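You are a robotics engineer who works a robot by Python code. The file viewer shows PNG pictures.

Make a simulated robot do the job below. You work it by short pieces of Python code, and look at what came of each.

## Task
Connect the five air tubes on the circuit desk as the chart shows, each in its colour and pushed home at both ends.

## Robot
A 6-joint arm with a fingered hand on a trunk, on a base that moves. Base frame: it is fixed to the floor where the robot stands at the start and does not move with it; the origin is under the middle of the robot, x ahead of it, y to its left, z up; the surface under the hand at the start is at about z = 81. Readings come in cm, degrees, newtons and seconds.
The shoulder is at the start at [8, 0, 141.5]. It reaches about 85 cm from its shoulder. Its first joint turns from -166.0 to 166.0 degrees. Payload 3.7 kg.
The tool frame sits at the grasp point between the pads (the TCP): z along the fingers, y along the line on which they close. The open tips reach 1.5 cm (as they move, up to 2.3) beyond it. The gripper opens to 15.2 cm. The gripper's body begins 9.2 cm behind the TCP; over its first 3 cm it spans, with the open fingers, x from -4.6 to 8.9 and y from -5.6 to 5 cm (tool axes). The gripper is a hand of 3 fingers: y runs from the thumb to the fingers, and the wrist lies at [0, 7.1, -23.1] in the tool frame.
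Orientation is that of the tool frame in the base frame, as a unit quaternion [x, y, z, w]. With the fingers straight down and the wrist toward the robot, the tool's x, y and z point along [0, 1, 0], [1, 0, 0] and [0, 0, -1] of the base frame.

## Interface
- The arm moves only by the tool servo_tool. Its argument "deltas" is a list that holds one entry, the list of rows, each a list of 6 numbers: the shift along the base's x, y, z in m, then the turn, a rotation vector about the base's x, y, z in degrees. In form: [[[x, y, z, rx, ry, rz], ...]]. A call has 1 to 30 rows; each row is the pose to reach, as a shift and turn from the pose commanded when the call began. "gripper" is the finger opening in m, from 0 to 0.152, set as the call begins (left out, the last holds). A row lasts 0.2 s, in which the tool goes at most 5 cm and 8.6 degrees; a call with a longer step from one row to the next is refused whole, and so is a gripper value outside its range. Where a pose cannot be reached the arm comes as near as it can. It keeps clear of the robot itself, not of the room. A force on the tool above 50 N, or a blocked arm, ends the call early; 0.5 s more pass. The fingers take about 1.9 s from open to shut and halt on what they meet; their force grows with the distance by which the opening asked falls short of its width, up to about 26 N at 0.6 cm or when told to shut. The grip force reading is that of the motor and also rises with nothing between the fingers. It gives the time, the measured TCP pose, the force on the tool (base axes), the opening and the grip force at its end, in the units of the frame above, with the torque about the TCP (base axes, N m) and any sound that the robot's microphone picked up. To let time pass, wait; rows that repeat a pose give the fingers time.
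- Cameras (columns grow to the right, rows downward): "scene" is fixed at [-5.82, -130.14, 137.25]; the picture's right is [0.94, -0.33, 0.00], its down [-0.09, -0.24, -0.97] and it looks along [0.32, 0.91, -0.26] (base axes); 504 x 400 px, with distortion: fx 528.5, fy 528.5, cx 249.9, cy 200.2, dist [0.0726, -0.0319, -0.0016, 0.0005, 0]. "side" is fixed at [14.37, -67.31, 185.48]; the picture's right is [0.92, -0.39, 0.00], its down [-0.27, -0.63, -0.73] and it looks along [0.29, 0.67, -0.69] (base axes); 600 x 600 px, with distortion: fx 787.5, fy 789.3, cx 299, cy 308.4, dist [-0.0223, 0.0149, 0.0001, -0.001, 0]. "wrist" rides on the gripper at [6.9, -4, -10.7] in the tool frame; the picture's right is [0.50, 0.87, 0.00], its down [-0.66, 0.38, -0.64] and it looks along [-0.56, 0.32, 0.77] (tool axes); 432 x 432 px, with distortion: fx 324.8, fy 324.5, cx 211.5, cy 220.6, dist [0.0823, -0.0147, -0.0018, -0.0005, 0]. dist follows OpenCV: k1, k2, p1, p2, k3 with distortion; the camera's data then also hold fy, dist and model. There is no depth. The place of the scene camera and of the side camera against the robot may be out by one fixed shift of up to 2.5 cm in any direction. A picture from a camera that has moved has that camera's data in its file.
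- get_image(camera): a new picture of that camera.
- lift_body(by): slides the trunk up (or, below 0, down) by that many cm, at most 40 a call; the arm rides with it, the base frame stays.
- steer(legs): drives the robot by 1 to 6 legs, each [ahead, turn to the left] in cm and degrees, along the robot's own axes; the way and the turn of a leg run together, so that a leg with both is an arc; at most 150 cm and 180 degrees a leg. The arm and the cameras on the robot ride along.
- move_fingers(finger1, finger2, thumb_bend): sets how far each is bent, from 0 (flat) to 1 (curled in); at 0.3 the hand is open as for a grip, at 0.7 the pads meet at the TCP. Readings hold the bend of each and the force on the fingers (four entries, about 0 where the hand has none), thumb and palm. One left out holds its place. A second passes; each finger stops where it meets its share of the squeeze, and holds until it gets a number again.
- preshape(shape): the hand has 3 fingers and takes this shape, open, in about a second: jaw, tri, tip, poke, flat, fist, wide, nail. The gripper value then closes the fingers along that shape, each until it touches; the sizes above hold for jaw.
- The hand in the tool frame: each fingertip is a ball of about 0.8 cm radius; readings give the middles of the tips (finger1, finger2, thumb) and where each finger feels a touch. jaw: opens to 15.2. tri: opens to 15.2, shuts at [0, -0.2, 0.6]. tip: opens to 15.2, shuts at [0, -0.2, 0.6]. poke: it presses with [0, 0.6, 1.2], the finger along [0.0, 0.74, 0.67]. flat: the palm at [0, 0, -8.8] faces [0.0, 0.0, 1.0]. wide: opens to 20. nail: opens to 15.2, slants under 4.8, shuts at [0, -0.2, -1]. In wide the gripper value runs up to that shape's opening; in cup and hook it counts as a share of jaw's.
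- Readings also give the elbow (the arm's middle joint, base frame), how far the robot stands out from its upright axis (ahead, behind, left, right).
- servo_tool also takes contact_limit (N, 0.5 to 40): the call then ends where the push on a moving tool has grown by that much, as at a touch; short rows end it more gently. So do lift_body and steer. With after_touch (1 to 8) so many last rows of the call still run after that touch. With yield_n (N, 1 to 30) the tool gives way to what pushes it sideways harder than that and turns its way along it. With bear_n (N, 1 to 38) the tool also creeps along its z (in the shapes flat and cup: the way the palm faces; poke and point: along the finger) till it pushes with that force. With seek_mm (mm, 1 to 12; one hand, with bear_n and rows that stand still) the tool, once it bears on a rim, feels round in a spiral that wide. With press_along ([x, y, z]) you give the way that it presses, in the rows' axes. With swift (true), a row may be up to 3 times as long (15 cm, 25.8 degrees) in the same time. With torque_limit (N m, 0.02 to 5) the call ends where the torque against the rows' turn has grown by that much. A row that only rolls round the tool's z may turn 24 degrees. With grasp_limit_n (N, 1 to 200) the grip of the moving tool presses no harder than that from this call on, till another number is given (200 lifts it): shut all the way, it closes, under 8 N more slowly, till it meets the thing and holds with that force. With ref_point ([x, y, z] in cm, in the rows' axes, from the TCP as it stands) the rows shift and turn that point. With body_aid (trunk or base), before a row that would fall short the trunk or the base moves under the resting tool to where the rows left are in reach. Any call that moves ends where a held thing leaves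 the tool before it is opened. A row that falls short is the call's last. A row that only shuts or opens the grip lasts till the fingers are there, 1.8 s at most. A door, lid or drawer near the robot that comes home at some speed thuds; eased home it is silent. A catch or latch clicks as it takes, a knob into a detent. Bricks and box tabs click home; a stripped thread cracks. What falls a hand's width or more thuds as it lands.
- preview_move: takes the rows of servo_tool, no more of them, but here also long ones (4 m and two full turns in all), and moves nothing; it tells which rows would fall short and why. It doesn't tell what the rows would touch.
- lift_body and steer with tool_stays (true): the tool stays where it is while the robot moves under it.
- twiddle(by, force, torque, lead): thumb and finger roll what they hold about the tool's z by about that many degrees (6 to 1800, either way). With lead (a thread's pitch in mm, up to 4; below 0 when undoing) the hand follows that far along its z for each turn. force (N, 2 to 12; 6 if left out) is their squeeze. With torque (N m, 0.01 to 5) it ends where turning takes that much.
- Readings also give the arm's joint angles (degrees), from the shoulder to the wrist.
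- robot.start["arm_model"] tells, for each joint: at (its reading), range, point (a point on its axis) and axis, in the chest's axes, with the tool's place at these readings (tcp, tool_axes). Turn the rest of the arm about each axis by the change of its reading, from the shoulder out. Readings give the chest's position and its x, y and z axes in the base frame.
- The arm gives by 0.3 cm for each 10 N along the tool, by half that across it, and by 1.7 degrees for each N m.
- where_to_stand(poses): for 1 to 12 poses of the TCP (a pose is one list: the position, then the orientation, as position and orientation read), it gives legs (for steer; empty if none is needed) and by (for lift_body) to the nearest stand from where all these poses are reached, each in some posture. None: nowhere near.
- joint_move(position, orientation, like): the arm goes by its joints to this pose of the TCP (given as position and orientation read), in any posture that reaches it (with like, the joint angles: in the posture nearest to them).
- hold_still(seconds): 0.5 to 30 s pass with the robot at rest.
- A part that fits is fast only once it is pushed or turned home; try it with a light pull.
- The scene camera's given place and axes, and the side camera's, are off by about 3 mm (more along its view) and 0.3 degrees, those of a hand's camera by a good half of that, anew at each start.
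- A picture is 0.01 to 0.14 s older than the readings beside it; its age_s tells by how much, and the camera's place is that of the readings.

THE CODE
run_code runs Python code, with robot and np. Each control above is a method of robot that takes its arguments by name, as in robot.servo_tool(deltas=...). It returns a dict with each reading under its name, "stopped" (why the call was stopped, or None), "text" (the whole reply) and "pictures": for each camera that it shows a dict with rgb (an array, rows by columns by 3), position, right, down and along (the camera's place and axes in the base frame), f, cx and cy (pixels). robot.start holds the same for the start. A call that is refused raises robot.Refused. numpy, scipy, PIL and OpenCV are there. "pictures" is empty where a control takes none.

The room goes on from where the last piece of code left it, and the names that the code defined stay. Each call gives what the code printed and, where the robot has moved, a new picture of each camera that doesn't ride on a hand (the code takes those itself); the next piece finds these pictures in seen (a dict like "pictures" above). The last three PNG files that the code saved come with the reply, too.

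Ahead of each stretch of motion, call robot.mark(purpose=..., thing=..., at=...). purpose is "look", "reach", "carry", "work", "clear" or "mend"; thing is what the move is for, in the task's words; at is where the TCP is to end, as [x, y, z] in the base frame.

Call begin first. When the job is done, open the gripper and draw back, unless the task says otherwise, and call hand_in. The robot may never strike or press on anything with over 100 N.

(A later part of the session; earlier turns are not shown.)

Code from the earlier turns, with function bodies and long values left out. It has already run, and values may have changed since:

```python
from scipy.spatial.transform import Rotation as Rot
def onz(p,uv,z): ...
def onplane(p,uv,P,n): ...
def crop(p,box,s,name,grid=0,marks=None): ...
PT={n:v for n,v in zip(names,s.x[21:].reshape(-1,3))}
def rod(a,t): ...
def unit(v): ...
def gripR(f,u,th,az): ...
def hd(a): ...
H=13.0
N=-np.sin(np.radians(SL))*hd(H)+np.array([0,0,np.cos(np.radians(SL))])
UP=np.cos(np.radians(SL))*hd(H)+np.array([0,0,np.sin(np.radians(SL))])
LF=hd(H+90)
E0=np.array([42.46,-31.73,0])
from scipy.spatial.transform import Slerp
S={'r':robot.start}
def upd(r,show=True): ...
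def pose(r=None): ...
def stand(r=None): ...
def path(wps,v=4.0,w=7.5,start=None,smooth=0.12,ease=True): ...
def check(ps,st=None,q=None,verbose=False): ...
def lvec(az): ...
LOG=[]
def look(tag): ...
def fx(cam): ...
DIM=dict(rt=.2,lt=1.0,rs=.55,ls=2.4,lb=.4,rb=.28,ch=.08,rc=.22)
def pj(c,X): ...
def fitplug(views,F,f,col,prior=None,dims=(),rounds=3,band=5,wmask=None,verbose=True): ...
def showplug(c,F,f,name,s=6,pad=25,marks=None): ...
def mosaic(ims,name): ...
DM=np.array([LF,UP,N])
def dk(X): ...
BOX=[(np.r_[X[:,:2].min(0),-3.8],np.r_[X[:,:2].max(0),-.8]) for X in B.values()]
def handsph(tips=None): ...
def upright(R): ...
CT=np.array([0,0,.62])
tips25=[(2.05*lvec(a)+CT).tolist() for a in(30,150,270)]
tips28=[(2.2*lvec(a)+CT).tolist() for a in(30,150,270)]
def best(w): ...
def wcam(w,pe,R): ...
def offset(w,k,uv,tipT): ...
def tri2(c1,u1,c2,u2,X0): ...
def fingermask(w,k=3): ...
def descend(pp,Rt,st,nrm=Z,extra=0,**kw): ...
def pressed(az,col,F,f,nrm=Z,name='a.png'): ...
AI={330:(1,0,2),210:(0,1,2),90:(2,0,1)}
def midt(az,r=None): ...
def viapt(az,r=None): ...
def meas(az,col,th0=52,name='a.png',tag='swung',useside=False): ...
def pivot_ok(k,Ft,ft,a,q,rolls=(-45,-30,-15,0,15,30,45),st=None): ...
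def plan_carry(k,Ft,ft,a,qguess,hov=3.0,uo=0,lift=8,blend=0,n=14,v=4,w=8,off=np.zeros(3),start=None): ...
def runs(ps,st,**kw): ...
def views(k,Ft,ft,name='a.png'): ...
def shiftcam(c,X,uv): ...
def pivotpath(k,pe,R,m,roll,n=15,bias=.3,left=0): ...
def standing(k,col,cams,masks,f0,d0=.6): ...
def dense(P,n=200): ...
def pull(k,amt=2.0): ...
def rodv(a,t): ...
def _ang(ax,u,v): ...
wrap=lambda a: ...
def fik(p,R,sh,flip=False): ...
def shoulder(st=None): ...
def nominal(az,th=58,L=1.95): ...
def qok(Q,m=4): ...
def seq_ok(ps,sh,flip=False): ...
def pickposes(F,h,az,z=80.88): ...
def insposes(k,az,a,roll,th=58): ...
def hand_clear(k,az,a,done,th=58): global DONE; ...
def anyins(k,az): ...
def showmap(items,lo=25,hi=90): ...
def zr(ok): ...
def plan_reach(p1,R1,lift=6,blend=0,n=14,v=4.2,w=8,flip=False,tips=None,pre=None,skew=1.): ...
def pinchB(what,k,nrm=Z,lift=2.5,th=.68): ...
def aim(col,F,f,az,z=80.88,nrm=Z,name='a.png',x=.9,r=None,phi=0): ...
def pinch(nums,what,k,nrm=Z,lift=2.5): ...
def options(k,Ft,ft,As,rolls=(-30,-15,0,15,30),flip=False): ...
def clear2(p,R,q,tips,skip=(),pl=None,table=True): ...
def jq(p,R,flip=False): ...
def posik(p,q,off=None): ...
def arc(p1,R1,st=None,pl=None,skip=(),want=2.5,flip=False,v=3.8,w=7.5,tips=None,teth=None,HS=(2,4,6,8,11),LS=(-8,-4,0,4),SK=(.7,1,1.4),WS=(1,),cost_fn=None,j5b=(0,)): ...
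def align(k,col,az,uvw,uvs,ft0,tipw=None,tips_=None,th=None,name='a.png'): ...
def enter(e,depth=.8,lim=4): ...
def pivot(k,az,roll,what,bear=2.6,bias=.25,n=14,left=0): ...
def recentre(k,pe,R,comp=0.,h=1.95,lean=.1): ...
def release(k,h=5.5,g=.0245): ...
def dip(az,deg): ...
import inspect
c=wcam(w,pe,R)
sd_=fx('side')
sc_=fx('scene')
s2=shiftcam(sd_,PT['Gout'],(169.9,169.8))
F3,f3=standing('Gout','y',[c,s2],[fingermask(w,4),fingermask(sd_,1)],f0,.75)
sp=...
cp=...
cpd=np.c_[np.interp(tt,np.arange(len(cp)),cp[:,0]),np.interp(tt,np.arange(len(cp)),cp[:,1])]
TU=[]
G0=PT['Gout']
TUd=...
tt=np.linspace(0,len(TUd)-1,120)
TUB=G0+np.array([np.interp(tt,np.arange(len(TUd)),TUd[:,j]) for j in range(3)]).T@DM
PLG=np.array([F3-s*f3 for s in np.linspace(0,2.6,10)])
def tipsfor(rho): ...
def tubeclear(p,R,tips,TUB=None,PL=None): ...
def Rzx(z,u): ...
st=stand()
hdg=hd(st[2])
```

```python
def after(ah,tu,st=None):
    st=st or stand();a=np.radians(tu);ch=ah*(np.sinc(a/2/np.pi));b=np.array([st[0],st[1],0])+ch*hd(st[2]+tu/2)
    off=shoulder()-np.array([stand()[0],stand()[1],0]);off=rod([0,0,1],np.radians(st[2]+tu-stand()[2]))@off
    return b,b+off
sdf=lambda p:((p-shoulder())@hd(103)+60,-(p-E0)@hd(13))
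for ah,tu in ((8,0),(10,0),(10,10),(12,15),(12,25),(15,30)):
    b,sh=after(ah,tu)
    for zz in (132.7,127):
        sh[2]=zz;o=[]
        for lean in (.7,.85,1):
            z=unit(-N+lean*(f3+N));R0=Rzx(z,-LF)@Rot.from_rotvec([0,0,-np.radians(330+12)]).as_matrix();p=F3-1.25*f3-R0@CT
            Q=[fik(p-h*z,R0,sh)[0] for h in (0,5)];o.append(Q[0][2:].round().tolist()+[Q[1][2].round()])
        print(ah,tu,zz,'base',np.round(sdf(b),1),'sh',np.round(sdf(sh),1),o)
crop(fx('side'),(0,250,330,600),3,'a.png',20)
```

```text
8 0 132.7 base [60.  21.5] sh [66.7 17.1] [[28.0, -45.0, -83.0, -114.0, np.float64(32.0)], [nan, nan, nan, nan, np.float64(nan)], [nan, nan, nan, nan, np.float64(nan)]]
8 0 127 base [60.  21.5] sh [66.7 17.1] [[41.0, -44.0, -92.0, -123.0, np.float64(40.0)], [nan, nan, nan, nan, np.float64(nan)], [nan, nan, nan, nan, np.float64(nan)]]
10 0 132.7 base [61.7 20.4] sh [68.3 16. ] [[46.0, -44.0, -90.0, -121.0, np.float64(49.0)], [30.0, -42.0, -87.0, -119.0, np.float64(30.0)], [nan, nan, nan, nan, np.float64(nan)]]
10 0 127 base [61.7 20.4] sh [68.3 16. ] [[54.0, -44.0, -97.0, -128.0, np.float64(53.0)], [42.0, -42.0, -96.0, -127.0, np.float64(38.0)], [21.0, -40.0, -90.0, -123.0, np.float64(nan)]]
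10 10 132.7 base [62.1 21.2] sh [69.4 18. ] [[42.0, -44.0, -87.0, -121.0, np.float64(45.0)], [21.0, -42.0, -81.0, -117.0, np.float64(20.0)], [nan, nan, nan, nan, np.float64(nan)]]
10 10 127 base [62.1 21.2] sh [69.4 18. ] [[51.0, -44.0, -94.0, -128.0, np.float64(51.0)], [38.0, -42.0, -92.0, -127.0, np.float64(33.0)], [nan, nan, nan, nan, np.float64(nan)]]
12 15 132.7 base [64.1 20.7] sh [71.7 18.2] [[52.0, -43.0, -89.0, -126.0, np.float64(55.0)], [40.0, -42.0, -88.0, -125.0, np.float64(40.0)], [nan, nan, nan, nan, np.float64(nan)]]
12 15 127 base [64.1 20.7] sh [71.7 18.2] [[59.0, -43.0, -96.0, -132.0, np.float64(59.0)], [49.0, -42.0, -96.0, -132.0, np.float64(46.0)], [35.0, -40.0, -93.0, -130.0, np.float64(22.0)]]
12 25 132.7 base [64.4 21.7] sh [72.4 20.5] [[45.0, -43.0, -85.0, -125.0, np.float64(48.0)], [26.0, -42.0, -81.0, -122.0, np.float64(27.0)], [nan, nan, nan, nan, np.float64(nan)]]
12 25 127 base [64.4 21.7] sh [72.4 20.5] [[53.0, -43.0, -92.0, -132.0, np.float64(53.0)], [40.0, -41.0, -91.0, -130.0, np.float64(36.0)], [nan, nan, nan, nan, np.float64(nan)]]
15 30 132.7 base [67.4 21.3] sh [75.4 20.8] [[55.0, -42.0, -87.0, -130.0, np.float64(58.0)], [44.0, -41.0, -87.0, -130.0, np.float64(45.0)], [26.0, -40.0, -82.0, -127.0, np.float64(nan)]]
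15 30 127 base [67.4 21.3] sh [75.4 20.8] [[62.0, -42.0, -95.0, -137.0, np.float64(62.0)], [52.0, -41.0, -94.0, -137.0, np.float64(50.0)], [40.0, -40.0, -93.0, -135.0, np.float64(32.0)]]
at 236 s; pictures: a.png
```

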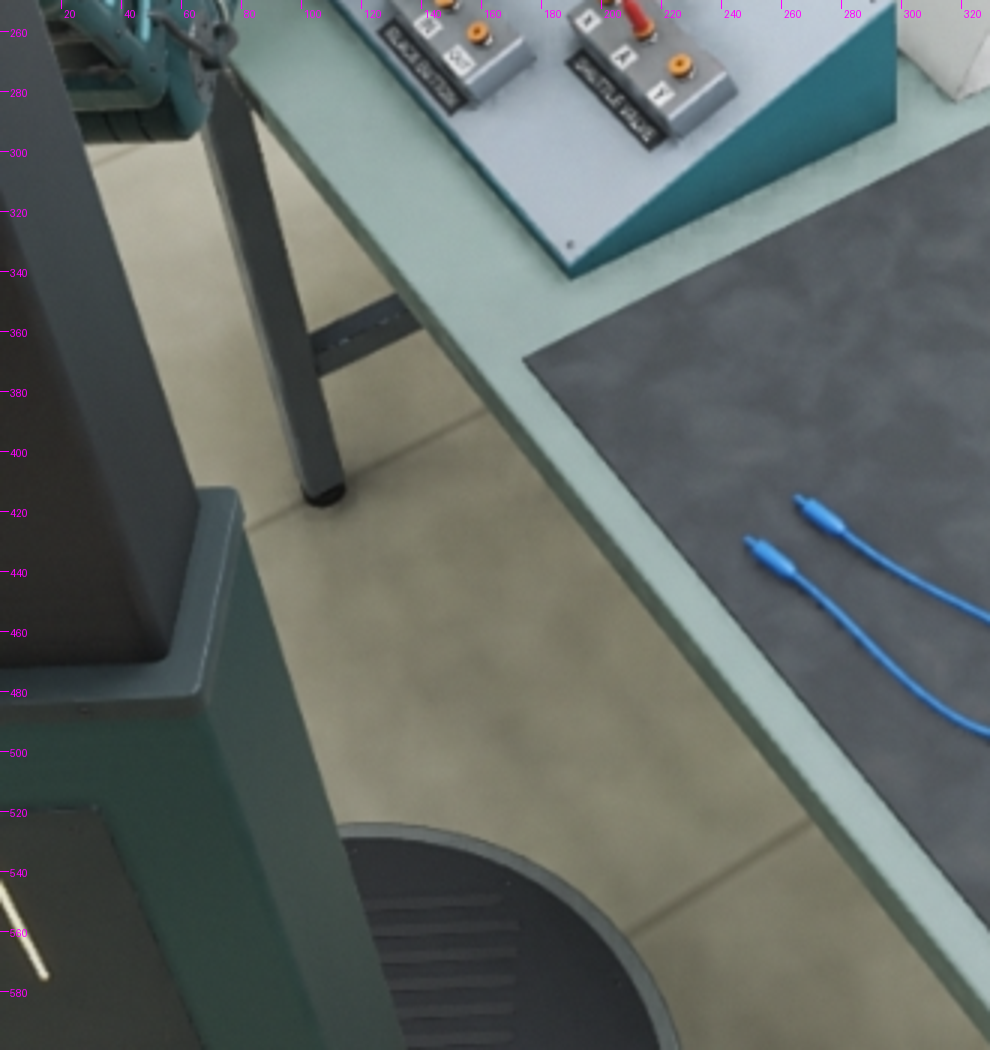

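```python
for z_ in (80,85,90,95):
    P=onz(sd_,(77,414),z_);Pb=onz(sd_,(66,482),z_);b=np.array([*stand()[:2],0])
    print(z_,'front-right corner d',np.round(sdf(P),1),'in robot',np.round([(P-b)@hd(69.6),(P-b)@hd(159.6)],1),'back',np.round([(Pb-b)@hd(69.6),(Pb-b)@hd(159.6)],1),pj(sc_,np.array([P,Pb])).round().tolist())
print('leg',np.round(sdf(onz(sd_,(107,414),0)),1))
print(tips25,tips28)
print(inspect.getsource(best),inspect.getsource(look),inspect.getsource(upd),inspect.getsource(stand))
```

```text
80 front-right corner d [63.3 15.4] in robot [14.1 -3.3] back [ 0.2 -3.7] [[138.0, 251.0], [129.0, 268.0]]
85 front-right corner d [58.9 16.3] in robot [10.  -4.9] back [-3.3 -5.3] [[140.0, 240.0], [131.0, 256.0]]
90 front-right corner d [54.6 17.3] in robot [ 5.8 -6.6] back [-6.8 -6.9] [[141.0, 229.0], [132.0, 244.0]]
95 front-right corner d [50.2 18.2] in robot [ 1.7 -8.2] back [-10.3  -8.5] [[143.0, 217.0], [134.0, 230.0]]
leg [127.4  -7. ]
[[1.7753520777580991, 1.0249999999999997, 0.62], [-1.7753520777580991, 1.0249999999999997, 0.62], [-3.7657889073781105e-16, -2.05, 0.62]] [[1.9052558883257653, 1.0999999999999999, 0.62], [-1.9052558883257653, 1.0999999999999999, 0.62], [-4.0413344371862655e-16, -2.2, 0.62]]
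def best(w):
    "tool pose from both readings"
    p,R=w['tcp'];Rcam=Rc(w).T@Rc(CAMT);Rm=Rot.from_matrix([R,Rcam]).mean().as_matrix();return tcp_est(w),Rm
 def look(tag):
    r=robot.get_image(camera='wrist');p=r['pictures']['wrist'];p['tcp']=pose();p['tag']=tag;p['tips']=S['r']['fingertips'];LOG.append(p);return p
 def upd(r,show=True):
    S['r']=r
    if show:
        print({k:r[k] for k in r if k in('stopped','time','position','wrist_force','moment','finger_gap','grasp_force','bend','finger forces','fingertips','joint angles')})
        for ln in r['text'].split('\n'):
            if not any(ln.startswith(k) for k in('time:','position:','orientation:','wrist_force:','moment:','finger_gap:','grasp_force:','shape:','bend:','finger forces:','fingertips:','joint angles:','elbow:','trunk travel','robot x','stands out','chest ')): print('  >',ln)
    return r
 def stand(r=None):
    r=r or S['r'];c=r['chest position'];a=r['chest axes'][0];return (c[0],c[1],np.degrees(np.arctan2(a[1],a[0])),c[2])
at 236 s; pictures: none, as the robot has not moved
```

```python
zc=unit(-N+.78*(f3+N));RG=Rzx(zc,-LF)@Rot.from_rotvec([0,0,-np.radians(330+10)]).as_matrix();pG=F3-1.3*f3-RG@CT
pe,R=best(LOG[-1]);sl=Slerp([0,1],Rot.from_matrix([R,RG]))
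W1=[(pe-1.8*R[:,2]+.3*N,R),(pe-2.6*R[:,2]+3.2*N,sl(.18).as_matrix())]
ps=path(W1,v=2.2,w=6,start=(pe,R));wv,Q=check(ps)
print([np.round(tubeclear(p,Rr,S['r']['fingertips'],TUB,PLG),1).tolist() for p,Rr in ps])
print([round(clear2(p,Rr,q,S['r']['fingertips'],['Gout'])[0],1) for (p,Rr),q in zip(ps,Q[1:])])
assert wv<.1
robot.mark(purpose='mend',thing='yellow plug leaning in GREEN BUTTON OUT: draw back to take it anew',at=ps[-1][0].tolist())
r=runs(ps,(pe,R))
w=look('back');s_=fx('side');mosaic([crop(w,(150,90,300,240),5,None,10),crop(s_,(145,135,195,185),15,None,10,marks=pj(s2,np.array([F3,F3-2.8*f3])))],'a.png')
```

```text
rows 6 worst 0.01 maxstep 12.0 min [ -2.  21.  61. -97. -65. -68.] max [ -0.  25.  86. -74. -60. -28.] end [ -2.  22.  86. -74. -65. -68.]
[[1.7, 0.9], [2.7, 2.1], [3.0, 2.9], [3.1, 3.6], [3.4, 4.2], [3.6, 4.5]]
[np.float64(1.3), np.float64(2.2), np.float64(3.3), np.float64(4.4), np.float64(5.3), np.float64(5.7)]
{'stopped': None, 'time': 237.8, 'position': [41.15, 72.16, 97.91], 'wrist_force': [-0.2, -0.2, 0.0], 'moment': [-0.03, 0.0, -0.01], 'finger_gap': 0.68, 'grasp_force': 0.1, 'bend': [0.67, 0.74, 0.69], 'finger forces': [0.1, 0.1, 0.0, 0.0, 0.0, 0.0], 'fingertips': [[1.13, 0.66, 0.73], [-0.09, -0.02, 0.12], [0.0, -1.13, 0.68]], 'joint angles': [-2.3, 22.2, 0.0, 85.3, -74.4, -65.4, -67.7]}
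  > joints allow a turn about the tool's z of: [270.0, -60.0]
at 238 s; pictures: scene, side, a.png
```

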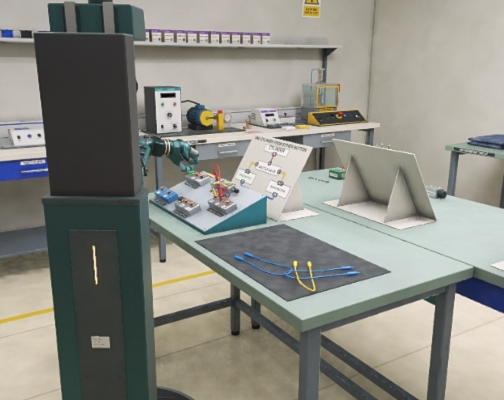

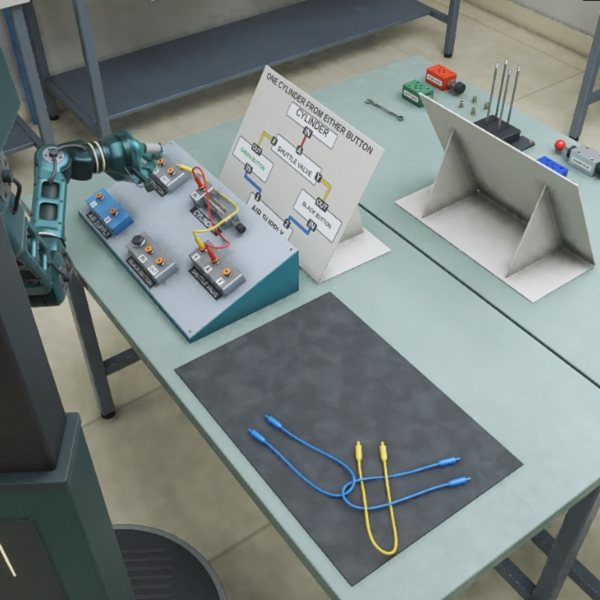

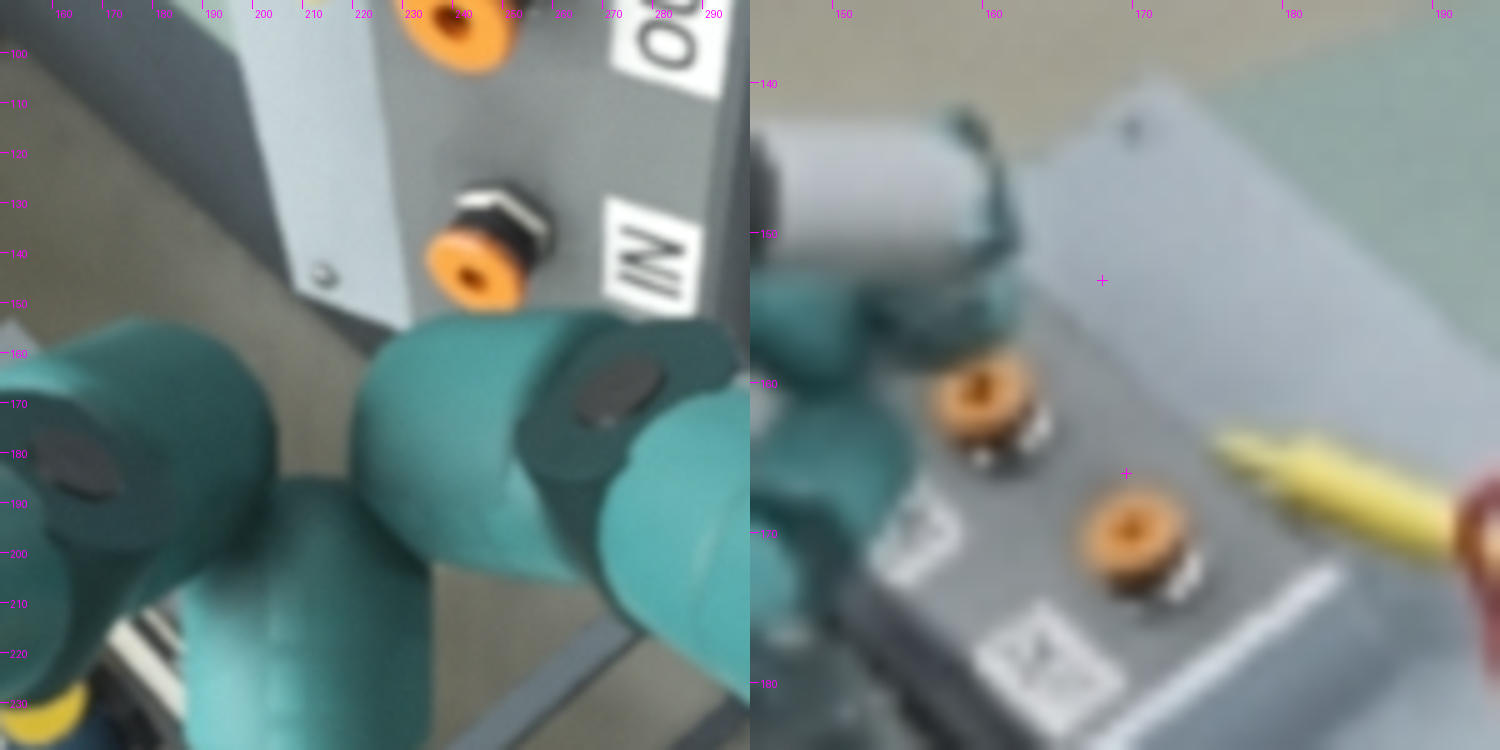

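```python
sd_=fx('side');sc_=fx('scene');s2=shiftcam(sd_,PT['Gout'],(169.9,169.8))
mosaic([crop(sd_,(150,135,260,260),7,None,10),crop(sc_,(185,150,240,205),16,None,10)],'a.png')
crop(w,(0,0,432,432),2.2,'b.png',20)
for h in (-3.33,-2,-1,0):
    a=onplane(s2,(175.5,163.8),G0+h*N,N);b=onplane(s2,(191,170),G0+h*N,N);print(h,dk(a).round(1),dk(b).round(1),pj(sc_,np.array([a,b])).round(1).tolist(),pj(wcam(w,*best(w)),np.array([a,b])).round().tolist())
```

```text
-3.33 [[37.4  9.9 -3.3]] [[32.6 11.2 -3.3]] [[203.8, 176.6], [211.8, 177.4]] [[231.0, 100.0], [205.0, 32.0]]
-2 [[35.8  9.5 -2. ]] [[31.1 10.8 -2. ]] [[203.9, 174.9], [211.8, 175.6]] [[224.0, 97.0], [194.0, 22.0]]
-1 [[34.6  9.3 -1. ]] [[29.9 10.6 -1. ]] [[204.0, 173.5], [211.9, 174.3]] [[218.0, 95.0], [184.0, 13.0]]
0 [[33.4  9.   0. ]] [[28.7 10.3  0. ]] [[204.0, 172.2], [211.9, 172.9]] [[210.0, 92.0], [171.0, 3.0]]
at 238 s; pictures: a.png, b.png
```

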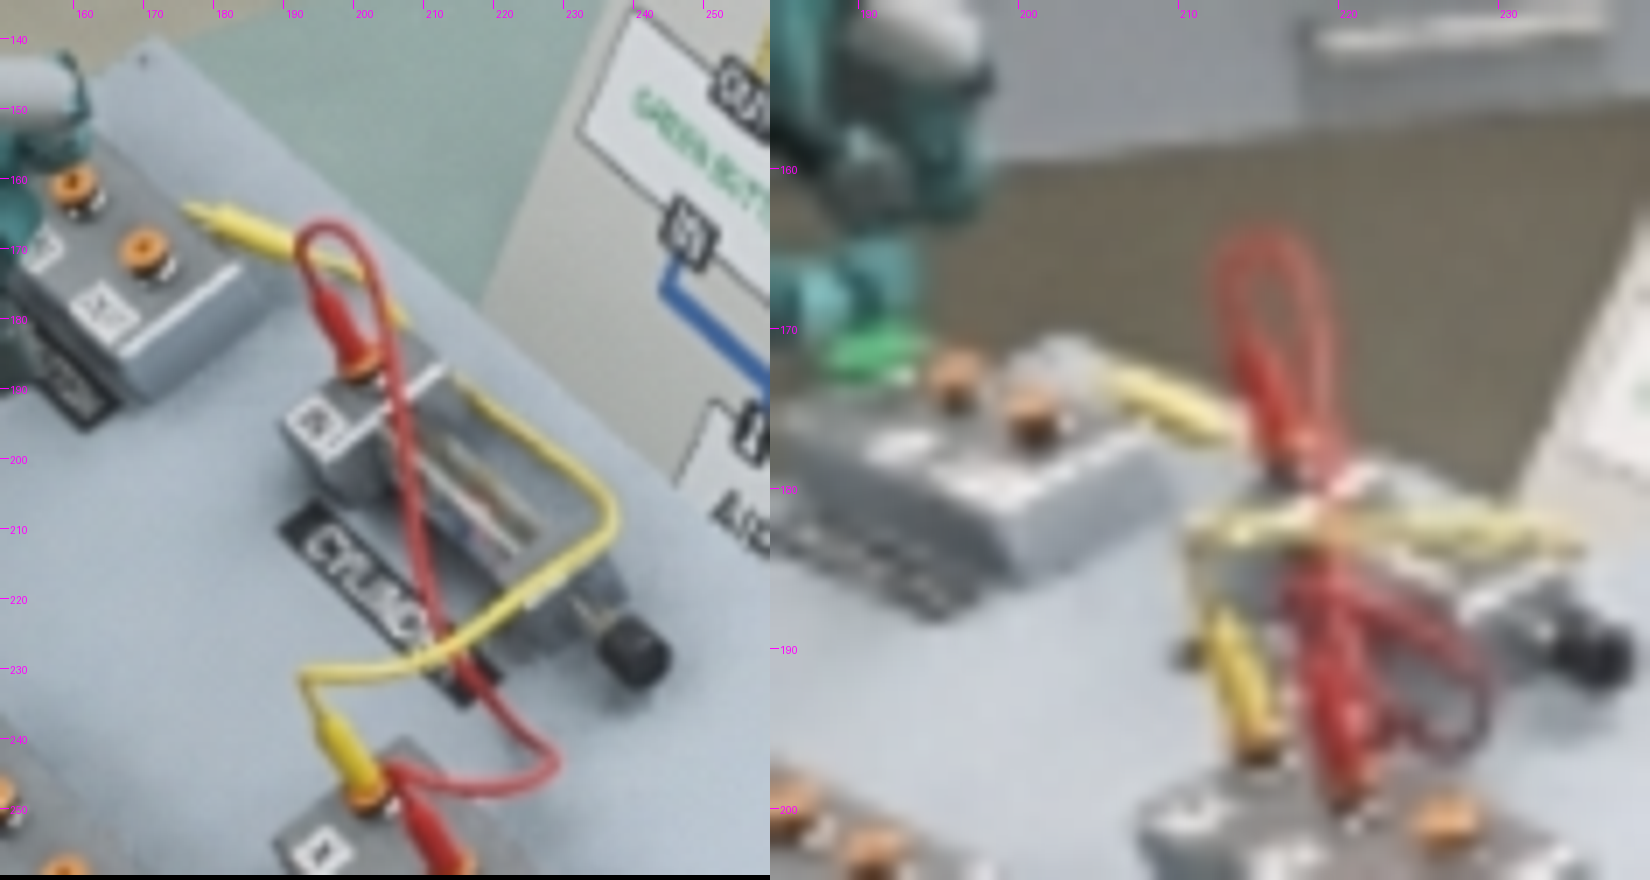

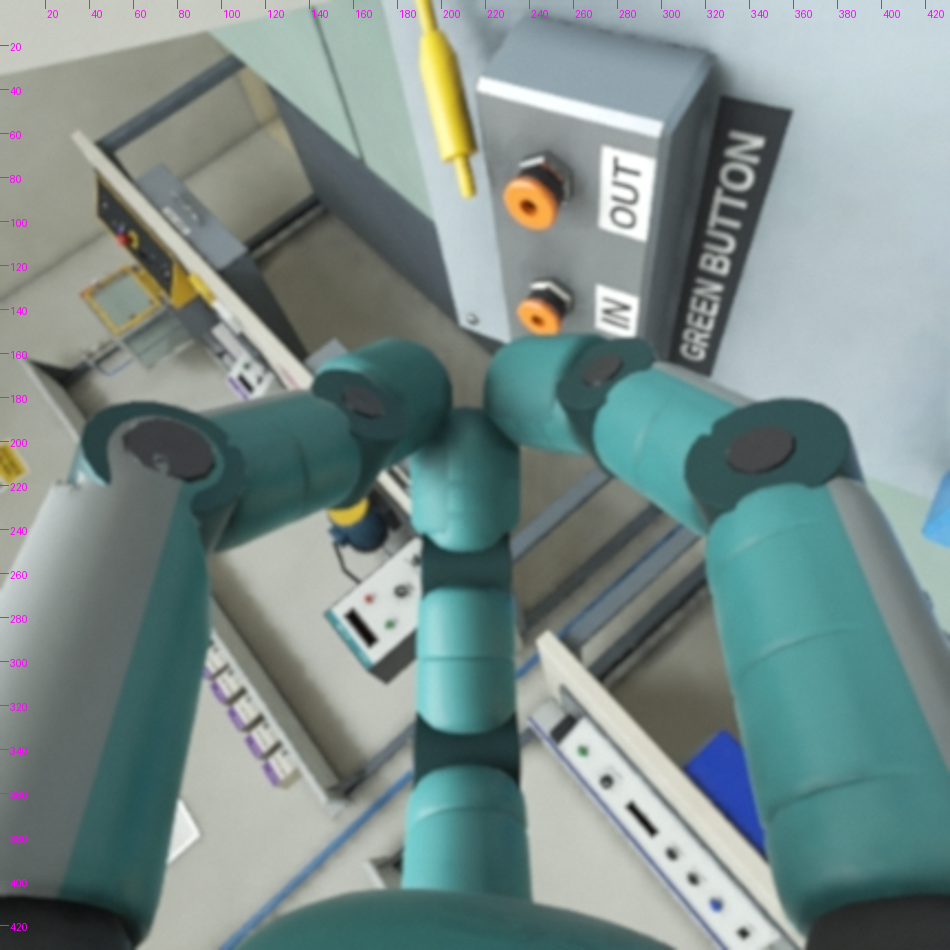

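```python
pe,R=best(w);c=wcam(w,pe,R)
print(pj(c,np.array([PT['Gout'],PT['Gin']])))
c2=shiftcam(c,PT['Gout'],(239.6,93.2));print(pj(c2,np.array([PT['Gout'],PT['Gin']])))
a=onplane(s2,(180,165),G0-.3*N,N);b=onplane(s2,(191,170),G0-.3*N,N)
F4,f4=fitplug([c2,s2],a,unit(a-b),'y',lambda F,f:np.zeros(1),wmask=[None,None],verbose=True)
print('F',dk(F4),'tip',dk(F4+.96*f4),'tail',dk(F4-2.8*f4),'f',f4@DM.T,f4)
mosaic([showplug(c2,F4,f4,None,7,25),showplug(s2,F4,f4,None,20,12),showplug(sc_,F4,f4,None,20,8)],'a.png')
for nm,uv in (('back-right top',(217,37)),('front-right top',(300,58)),('back edge',(228,130))):
    print(nm,dk(onplane(c2,uv,G0-.8*N,N)))
```

```text
[[237.75  94.51]
 [242.66 145.99]]
[[239.6   93.2 ]
 [244.51 144.68]]
F [48.26 75.77 91.99] f [-80.02  48.    35.96] head 149.0 rms 0.55 {}
F [[33.16  9.81 -0.99]] tip [[33.78  9.33 -0.44]] tail [[31.34 11.24 -2.58]] f [ 0.65 -0.51  0.57] [-0.8   0.48  0.36]
back-right top [[30.63  8.73 -0.76]]
front-right top [[30.63  4.32 -0.76]]
back edge [[37.6   8.94 -0.76]]
at 238 s; pictures: a.png
```

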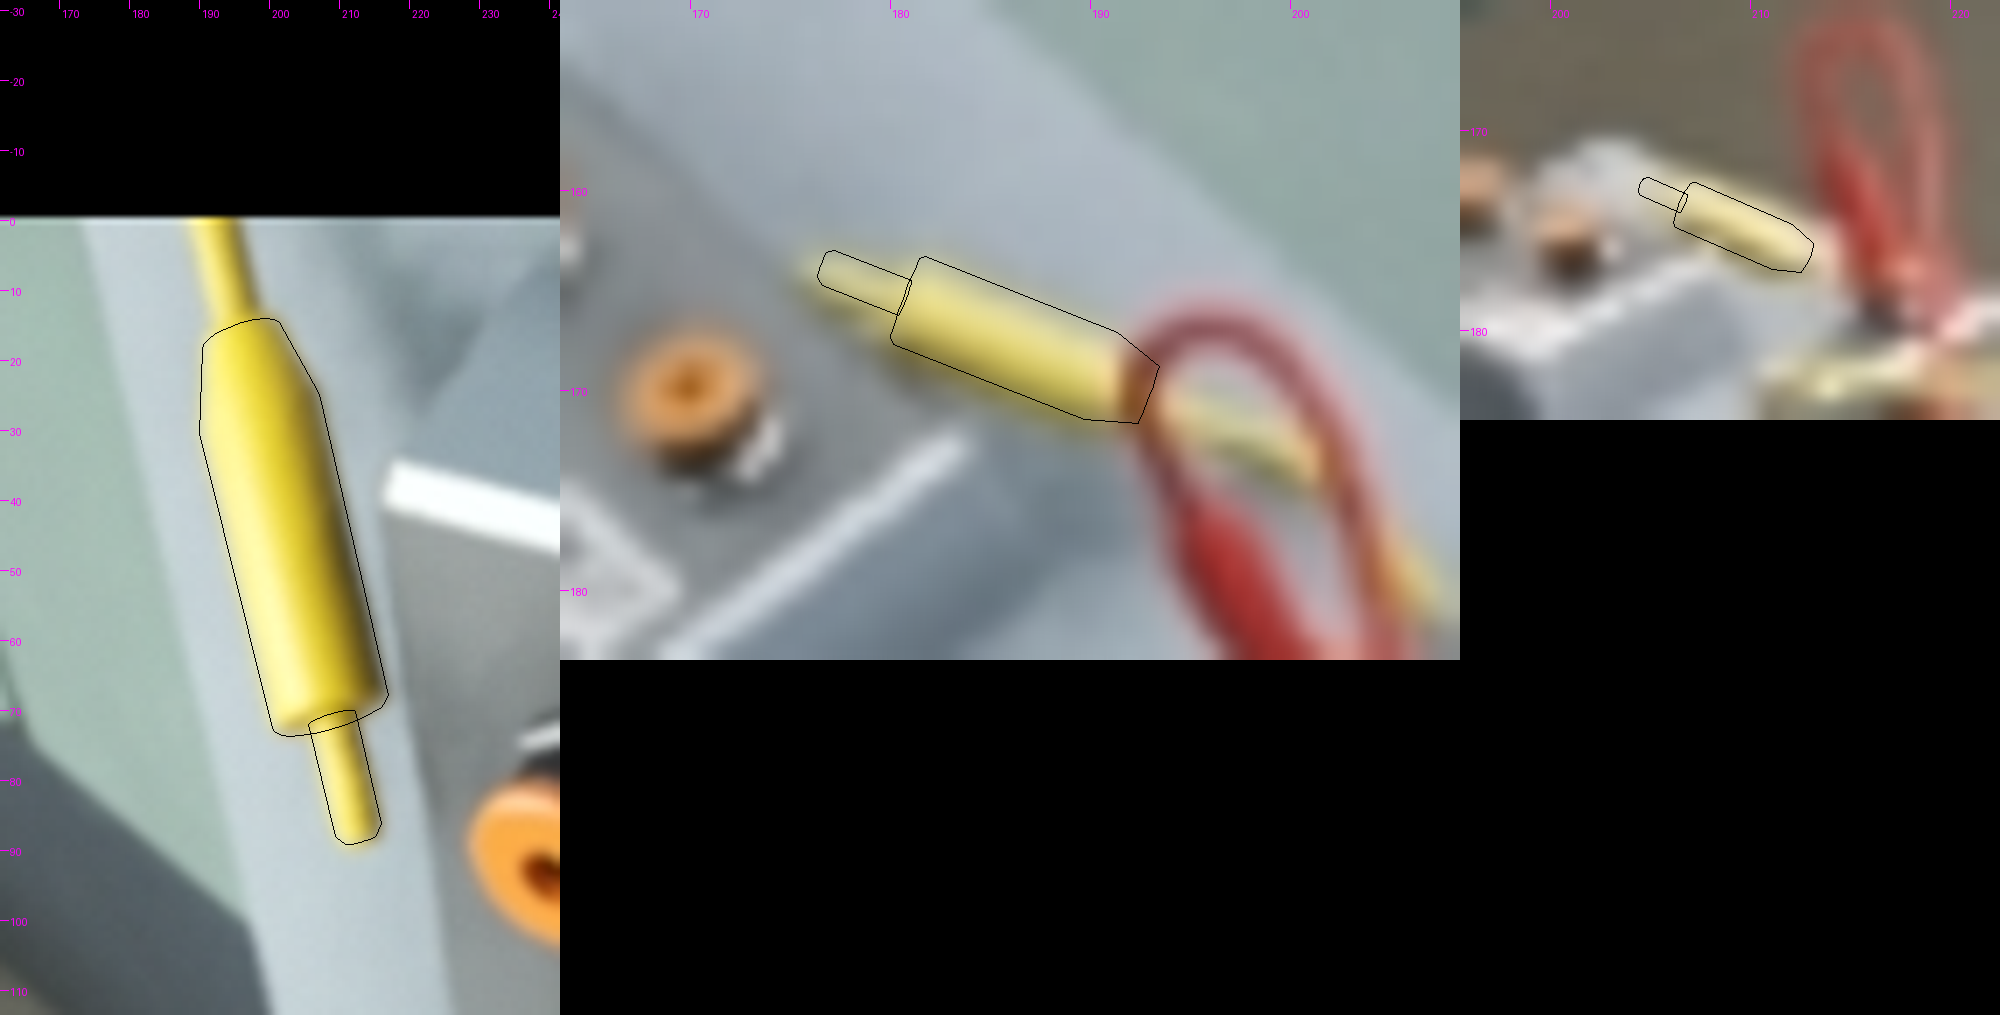

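```python
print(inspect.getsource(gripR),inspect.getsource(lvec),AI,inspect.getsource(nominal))
def leanR(f,th,al,az):
    lat=unit(np.cross(N,f));lat*=np.sign(lat@UP);n=unit(np.cross(f,lat));n*=np.sign(n@N)
    up=np.cos(np.radians(al))*n+np.sin(np.radians(al))*lat
    z=-up*np.sin(np.radians(th))+f*np.cos(np.radians(th));fw_=unit(f-(f@z)*z)
    return Rzx(z,fw_)@Rot.from_rotvec([0,0,-np.radians(az+180)]).as_matrix()
def leanpose(F,f,th,al,az,L=2.0,rho=1.1,zp=.7):
    R=leanR(f,th,al,az);return F-L*f-R@(.5*rho*lvec(az)+[0,0,zp]),R
STS=[(s,d,z) for s in (60,65,70,75,80,85,90) for d in (11,13,16,19) for z in (110,116,122,127,133,140)]
def shp(s,d,z):
    p=shoulder()+hd(103)*(s-60)-hd(13)*(d-sdf(shoulder())[1]);p[2]=z;return p
SH_=np.array([shp(*x) for x in STS])
for az in (90,210,330):
  for th in (70,80,90,105,120):
    for al in (15,30):
        p,R=leanpose(F4,f4,th,al,az)
        for fl in (False,True):
            ok,Qs=seq_ok([(p-5*R[:,2],R),(p,R)],SH_,fl)
            if ok.any():
                idx=sorted(np.where(ok)[0],key=lambda i:STS[i][0]-60+2*(21-STS[i][1])+.3*abs(STS[i][2]-132));i=idx[0]
                print(az,th,al,fl,ok.sum(),[STS[j] for j in idx[:3]],Qs[1][i,1:].round())
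```

```text
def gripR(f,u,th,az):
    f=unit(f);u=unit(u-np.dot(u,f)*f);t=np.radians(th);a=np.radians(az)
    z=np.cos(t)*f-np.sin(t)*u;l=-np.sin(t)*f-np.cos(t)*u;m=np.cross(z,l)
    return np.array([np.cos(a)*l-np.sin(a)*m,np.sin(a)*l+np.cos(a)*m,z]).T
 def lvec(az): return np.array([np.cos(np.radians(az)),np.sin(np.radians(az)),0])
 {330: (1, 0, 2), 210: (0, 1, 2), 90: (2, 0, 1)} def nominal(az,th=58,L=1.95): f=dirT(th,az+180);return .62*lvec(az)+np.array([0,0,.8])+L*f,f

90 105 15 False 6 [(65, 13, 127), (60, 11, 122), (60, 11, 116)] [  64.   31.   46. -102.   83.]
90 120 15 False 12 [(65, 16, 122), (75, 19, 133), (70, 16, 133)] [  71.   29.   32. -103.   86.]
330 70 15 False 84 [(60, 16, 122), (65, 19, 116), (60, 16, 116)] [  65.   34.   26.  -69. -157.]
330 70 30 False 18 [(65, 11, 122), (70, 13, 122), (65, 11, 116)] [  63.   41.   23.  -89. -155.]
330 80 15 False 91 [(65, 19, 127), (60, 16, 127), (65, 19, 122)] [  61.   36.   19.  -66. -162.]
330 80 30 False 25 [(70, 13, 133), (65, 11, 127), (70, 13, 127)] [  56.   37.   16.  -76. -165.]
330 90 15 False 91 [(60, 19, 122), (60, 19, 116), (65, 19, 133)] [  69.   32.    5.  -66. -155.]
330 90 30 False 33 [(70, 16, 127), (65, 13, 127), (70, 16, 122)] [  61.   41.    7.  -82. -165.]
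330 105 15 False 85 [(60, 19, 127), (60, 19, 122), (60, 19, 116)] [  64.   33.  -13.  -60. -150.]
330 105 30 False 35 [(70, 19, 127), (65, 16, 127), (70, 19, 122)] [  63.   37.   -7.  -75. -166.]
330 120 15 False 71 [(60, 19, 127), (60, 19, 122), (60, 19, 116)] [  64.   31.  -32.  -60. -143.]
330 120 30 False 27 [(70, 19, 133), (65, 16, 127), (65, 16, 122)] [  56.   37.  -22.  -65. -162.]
at 238 s; pictures: none, as the robot has not moved
```

```python
def fclear(p,R,tips):
    Cn,Rr=handsph(tips);Rr=Rr.copy();Rr[[0,7,14]]=.85;Rr[[1,8,15]]=.85;X=p+Cn@R.T;D=dk(X);o={}
    for nm,(lo,hi) in (('green',BOX[1]),('cyl',BOX[4]),('plate',(BOX[5][0],np.array([46,13.6,-3.83])))):
        d=np.linalg.norm(np.maximum(np.maximum(lo-D,D-hi),0),axis=1)-Rr;o[nm]=(round(float(d.min()),2),int(d.argmin()))
    for k,r_,h in (('Cyl',.55,3.8),('Gout',.78,0),('Gin',.78,0)):
        cc=dk(PT[k])[0][:2];e=np.maximum(np.linalg.norm(D[:,:2]-cc,axis=1)-r_,0);d=np.hypot(e,np.maximum(D[:,2]-h,0))-Rr;o[k]=(round(float(d.min()),2),int(d.argmin()))
    return o
for th in (66,72,80):
  for al in (15,22,30):
    p,R=leanpose(F4,f4,th,al,330,L=1.9,rho=1.75);print(th,al,fclear(p,R,tipsfor(1.75)))
for th,al in ((70,22),(70,28)):
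  p,R=leanpose(F4,f4,th,al,330,L=1.9,rho=1.75)
  for ah,tu in ((10,0),(13,0),(16,0),(16,10),(18,10),(20,20)):
    b,sh=after(ah,tu);o=[]
    for zz in (132.7,127,122):
        sh[2]=zz;ok,Qs=seq_ok([(p-4*R[:,2],R),(p,R)],sh[None]);o.append((zz,Qs[1][0,1:].round().tolist(),Qs[0][0,2].round()) if ok[0] else None)
    print(th,al,ah,tu,np.round(sdf(b),1),np.round(sdf(sh),1),o)
```

```text
66 15 {'green': (-0.16, 0), 'cyl': (1.09, 4), 'plate': (0.63, 14), 'Cyl': (1.94, 4), 'Gout': (1.36, 7), 'Gin': (3.58, 7)}
66 22 {'green': (-0.04, 0), 'cyl': (1.72, 4), 'plate': (0.48, 14), 'Cyl': (2.59, 4), 'Gout': (1.46, 7), 'Gin': (3.55, 7)}
66 30 {'green': (0.1, 0), 'cyl': (2.5, 4), 'plate': (0.1, 16), 'Cyl': (3.38, 4), 'Gout': (1.55, 7), 'Gin': (3.51, 7)}
72 15 {'green': (-0.16, 0), 'cyl': (1.48, 4), 'plate': (0.63, 14), 'Cyl': (2.03, 4), 'Gout': (1.18, 7), 'Gin': (3.36, 7)}
72 22 {'green': (-0.05, 0), 'cyl': (2.12, 4), 'plate': (0.48, 14), 'Cyl': (2.72, 4), 'Gout': (1.26, 7), 'Gin': (3.33, 7)}
72 30 {'green': (0.1, 0), 'cyl': (2.9, 4), 'plate': (0.29, 16), 'Cyl': (3.55, 4), 'Gout': (1.34, 7), 'Gin': (3.3, 7)}
80 15 {'green': (-0.16, 0), 'cyl': (2.08, 4), 'plate': (0.64, 14), 'Cyl': (2.16, 4), 'Gout': (0.96, 7), 'Gin': (3.09, 7)}
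80 22 {'green': (-0.05, 0), 'cyl': (2.7, 4), 'plate': (0.49, 14), 'Cyl': (2.87, 4), 'Gout': (1.01, 7), 'Gin': (3.08, 7)}
80 30 {'green': (0.06, 7), 'cyl': (3.45, 4), 'plate': (0.33, 14), 'Cyl': (3.74, 4), 'Gout': (1.07, 7), 'Gin': (3.05, 7)}
70 22 10 0 [61.7 20.4] [68.3 16. ] [None, (127, [61.0, 35.0, 27.0, -76.0, -164.0], np.float64(25.0)), (122, [62.0, 43.0, 26.0, -84.0, -159.0], np.float64(35.0))]
70 22 13 0 [64.2 18.8] [70.8 14.4] [None, (127, [53.0, 52.0, 27.0, -85.0, -161.0], np.float64(48.0)), (122, [55.0, 58.0, 27.0, -92.0, -157.0], np.float64(53.0))]
70 22 16 0 [66.7 17.1] [73.4 12.7] [(132.7, [45.0, 56.0, 28.0, -82.0, -165.0], np.float64(53.0)), (127, [47.0, 64.0, 28.0, -91.0, -160.0], np.float64(60.0)), (122, [50.0, 69.0, 28.0, -98.0, -156.0], np.float64(64.0))]
70 22 16 10 [67.4 18.3] [74.7 15.2] [None, (127, [51.0, 55.0, 28.0, -88.0, -164.0], np.float64(50.0)), (122, [54.0, 61.0, 28.0, -95.0, -160.0], np.float64(55.0))]
70 22 18 10 [69.1 17.4] [76.5 14.2] [None, (127, [48.0, 62.0, 29.0, -92.0, -163.0], np.float64(58.0)), (122, [51.0, 67.0, 29.0, -99.0, -159.0], np.float64(61.0))]
70 22 20 20 [71.6 18. ] [79.4 16.2] [None, None, (122, [54.0, 62.0, 30.0, -98.0, -164.0], np.float64(55.0))]
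70 28 10 0 [61.7 20.4] [68.3 16. ] [None, None, None]
70 28 13 0 [64.2 18.8] [70.8 14.4] [None, None, (122, [62.0, 44.0, 25.0, -91.0, -160.0], np.float64(32.0))]
70 28 16 0 [66.7 17.1] [73.4 12.7] [None, (127, [53.0, 53.0, 26.0, -92.0, -162.0], np.float64(46.0)), (122, [55.0, 59.0, 26.0, -99.0, -158.0], np.float64(51.0))]
70 28 16 10 [67.4 18.3] [74.7 15.2] [None, None, (122, [60.0, 48.0, 26.0, -95.0, -162.0], np.float64(37.0))]
70 28 18 10 [69.1 17.4] [76.5 14.2] [None, (127, [54.0, 51.0, 26.0, -92.0, -165.0], np.float64(42.0)), (122, [56.0, 57.0, 27.0, -99.0, -161.0], np.float64(48.0))]
70 28 20 20 [71.6 18. ] [79.4 16.2] [None, None, None]
at 238 s; pictures: none, as the robot has not moved
```

```python
def opts_at(k,az,sh,us,rolls=(-45,-30,-15,0,15,30,45),th=58):
    out=[]
    for a in us:
        pv=[]
        for ro in rolls:
            ok,Qs=seq_ok(insposes(k,az,a,ro,th),sh[None])
            if ok[0]: pv.append((ro,int(Qs[-1][0,5])));q=Qs[1][0]
        if pv: print('  ',k,az,a,q[1:].round().astype(int).tolist(),pv)
for ah,zz in ((16,127),(14,123)):
    b,sh=after(ah,0);sh[2]=zz;print(ah,zz)
    opts_at('Gout',330,sh,(135,150,165,180,195,210,225))
    opts_at('Gin',330,sh,(150,165,180))
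    opts_at('S1',330,sh,(120,150,180,210));opts_at('S1',210,sh,(120,150,180,210))
    for az in (90,210,330):
        for z2 in (zz,133,140):
            s_=sh.copy();s_[2]=z2;ok,Qs=seq_ok(pickposes((43.2,11.6),115,az),s_[None]);print('B1 pick',az,z2,ok[0],Qs[1][0].round())
```

```text
16 127
   Gout 330 135 [27, 67, -102, -79, -135] [(-45, -121), (-30, -133), (-15, -146), (0, -160)]
   Gout 330 150 [15, 83, -99, -63, -143] [(-45, -133), (-30, -146), (-15, -160)]
   Gout 330 165 [5, 96, -94, -45, -149] [(-45, -146), (-30, -160)]
   Gout 330 195 [-8, 113, 9, -10, 108] [(-15, 156), (0, 143), (15, 131), (30, 120)]
   Gout 330 210 [-8, 116, 63, -34, 56] [(-30, 156), (-15, 143), (0, 131), (15, 120)]
   Gout 330 225 [-4, 116, 72, -60, 50] [(-45, 156), (-30, 143), (-15, 131), (0, 120)]
   Gin 330 150 [23, 71, -102, -66, -138] [(-45, -128), (-30, -141), (-15, -155)]
   Gin 330 165 [12, 87, -97, -48, -147] [(-45, -141), (-30, -155)]
   S1 330 150 [27, 53, -103, -87, -128] [(-45, -114), (-30, -126), (-15, -140), (0, -154)]
   S1 330 180 [3, 88, -100, -55, -144] [(-45, -140), (-30, -154)]
   S1 210 210 [4, 87, -102, -93, -42] [(15, -115), (30, -128), (45, -141)]
B1 pick 90 127 False [  45.   32.   76.   24. -146.   36.]
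B1 pick 90 133 False [  45.   31.   64.   19. -134.   29.]
B1 pick 90 140 False [  45.   35.   42.   15. -117.   22.]
B1 pick 210 127 False [  31.   21.   96.  -43. -114. -107.]
B1 pick 210 133 False [  31.   19.   86.  -41. -105.  -98.]
B1 pick 210 140 True [ 31.  19.  71. -39. -93. -88.]
B1 pick 330 127 True [ 48.  13. 109.  27. -92. 145.]
B1 pick 330 133 True [ 48.  10.  99.  27. -81. 140.]
B1 pick 330 140 True [ 48.   9.  85.  29. -67. 132.]
14 123
   Gout 330 135 [31, 69, -100, -77, -141] [(-45, -124), (-30, -136), (-15, -149), (0, -163)]
   Gout 330 150 [19, 86, -96, -61, -150] [(-45, -136), (-30, -149), (-15, -163)]
   Gout 330 165 [9, 100, -87, -44, -160] [(-45, -149)]
   Gout 330 195 [-3, 117, 3, -19, 115] [(-15, 156), (0, 144), (15, 133)]
   Gout 330 210 [-4, 121, 51, -37, 71] [(-30, 156), (-15, 144), (0, 133)]
   Gout 330 225 [1, 119, 66, -61, 60] [(-45, 156), (-30, 144), (-15, 133)]
   Gin 330 150 [27, 73, -99, -64, -145] [(-45, -130), (-30, -144), (-15, -158)]
   Gin 330 165 [16, 90, -90, -47, -156] [(-45, -144), (-30, -158)]
   S1 330 150 [29, 59, -103, -84, -136] [(-45, -119), (-30, -131), (-15, -144), (0, -158)]
   S1 330 180 [6, 93, -94, -52, -154] [(-45, -144), (-30, -158)]
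   S1 330 210 [-9, 114, -34, -17, 147] [(-15, 159), (0, 146), (15, 134), (30, 123)]
   S1 210 210 [6, 93, -102, -90, -50] [(15, -120), (30, -133), (45, -146)]
B1 pick 90 123 False [  43.   33.   84.   33. -153.   47.]
B1 pick 90 133 False [  43.   30.   67.   21. -135.   32.]
B1 pick 90 140 False [  43.   32.   47.   17. -118.   25.]
B1 pick 210 123 False [  29.   23.  102.  -47. -122. -111.]
B1 pick 210 133 False [  29.   18.   87.  -41. -107.  -96.]
B1 pick 210 140 True [ 29.  18.  72. -39. -95. -86.]
B1 pick 330 123 True [ 45.  15. 116.  25. -99. 151.]
B1 pick 330 133 True [ 45.   8. 101.  26. -80. 142.]
B1 pick 330 140 True [ 45.   7.  87.  28. -66. 135.]
at 238 s; pictures: none, as the robot has not moved
```

```python
pe,R=pose()
for ah,zz in ((0,132.7),(8,132.7),(16,132.7),(16,127)):
    b,sh=after(ah,0);sh[2]=zz;print(fik(pe,R,sh)[0].round())
robot.mark(purpose='mend',thing='yellow plug lying behind the green button valve: stand nearer',at=pe.tolist())
r=upd(robot.steer(legs=[[16,0]],tool_stays=True))
if not r['stopped']: r=upd(robot.lift_body(by=-5.5,tool_stays=True))
print(stand(),np.round(sdf2:=((shoulder()-np.array([8,21.78,0]))@hd(103)+60,-(shoulder()-E0)@hd(13)),1),S['r']['elbow'])
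w=look('after drive');crop(w,(130,0,330,200),4,'a.png',10)
```

```text
[-72.  22.  85. -74. -65. -68.]
[-72.   9. 105. -72. -68. -74.]
[-73.  -4. 120. -71. -69. -77.]
[-73.   1. 129. -67. -74. -90.]
{'stopped': None, 'time': 241.5, 'position': [40.68, 71.68, 97.98], 'wrist_force': [0.0, 1.0, 0.1], 'moment': [-0.01, 0.01, 0.02], 'finger_gap': 0.68, 'grasp_force': 0.1, 'bend': [0.67, 0.74, 0.69], 'finger forces': [0.0, 0.1, 0.0, 0.0, 0.1, 0.0], 'fingertips': [[1.13, 0.66, 0.73], [-0.09, -0.02, 0.12], [0.0, -1.13, 0.68]], 'joint angles': [-3.7, -3.8, 0.0, 120.3, -71.5, -69.3, -76.5]}
{'stopped': None, 'time': 242.8, 'position': [40.66, 71.71, 98.02], 'wrist_force': [0.5, 0.8, 0.5], 'moment': [0.0, -0.01, 0.01], 'finger_gap': 0.68, 'grasp_force': 0.0, 'bend': [0.67, 0.74, 0.69], 'finger forces': [0.1, 0.0, 0.0, 0.0, 0.0, 0.1], 'fingertips': [[1.13, 0.66, 0.73], [-0.09, -0.02, 0.12], [0.0, -1.13, 0.68]], 'joint angles': [-3.8, 0.3, 0.0, 128.9, -67.5, -73.8, -89.0]}
(10.65, 28.7, np.float64(69.72024493453193), 127.41) [72.8 13. ] [14.36, 39.74, 93.25]
at 243 s; pictures: scene, side, a.png
```

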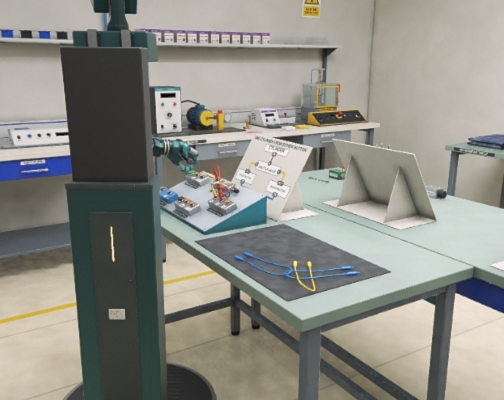

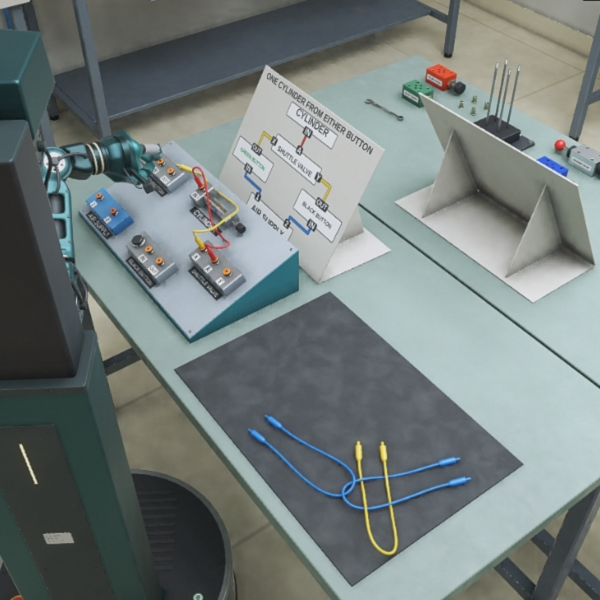

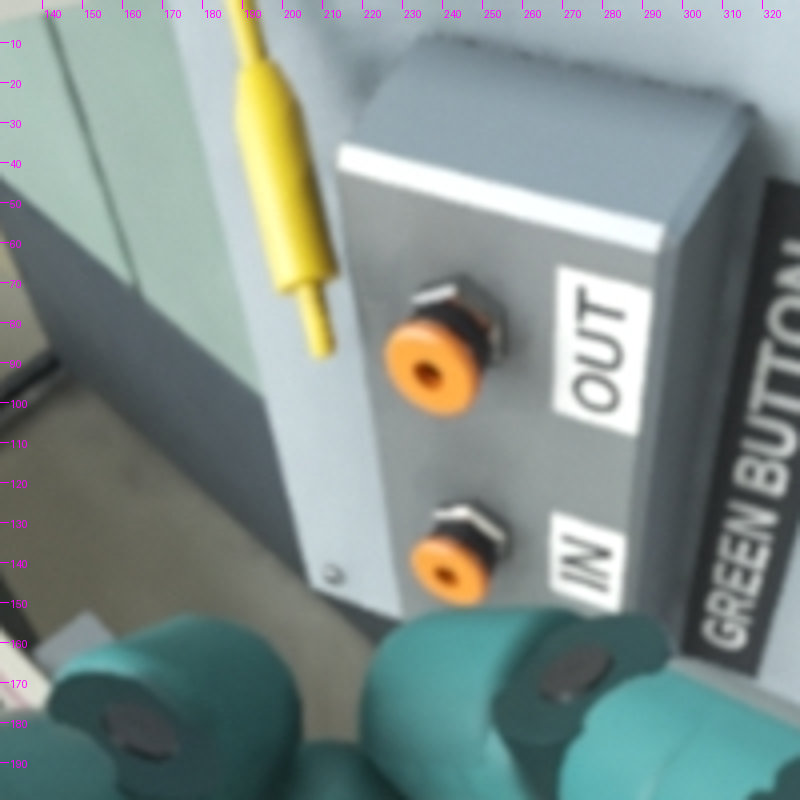

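```python
sdf=lambda p:((p-np.array([8,21.78,0]))@hd(103)+60,-(p-E0)@hd(13))
pe,R=best(w);c=wcam(w,pe,R);print(pe,pj(c,np.array([PT['Gout'],PT['Gin']])),'seen (236.4,92.5),(240.9,142.7)')
V1=[LOG[-2],LOG[-1]];HOLE1=[(239.6,93.2),(236.4,92.5)]
pP,RP=leanpose(F4,f4,70,25,330,L=1.9,rho=1.75)
ps,st_=arc(pP-3.6*RP[:,2],RP,st=(pe,R),tips=tipsfor(1.9),HS=(0,2,4,6),LS=(-3,0,3),WS=(.8,1,1.3))
```

```text
[40.65 71.75 98.03] [[234.2   91.6 ]
 [239.54 142.32]] seen (236.4,92.5),(240.9,142.7)
Traceback (most recent call last):
  File "code196", line 5, in <module>
    ps,st_=arc(pP-3.6*RP[:,2],RP,st=(pe,R),tips=tipsfor(1.9),HS=(0,2,4,6),LS=(-3,0,3),WS=(.8,1,1.3))
           ~~~^^^^^^^^^^^^^^^^^^^^^^^^^^^^^^^^^^^^^^^^^^^^^^^^^^^^^^^^^^^^^^^^^^^^^^^^^^^^^^^^^^^^^^
  File "code152", line 32, in arc
    cost,ln,hh,ll,sk,ws,jb,W,cl=min(res,key=lambda x:x[0]);print('qa',qa.round(),'qb',qb.round(),'bow',hh,ll,sk,ws,jb,'len %.0f cost %.0f'%(ln,cost))
                                ~~~^^^^^^^^^^^^^^^^^^^^^^^
ValueError: min() iterable argument is empty
at 243 s; pictures: none, as the robot has not moved
```

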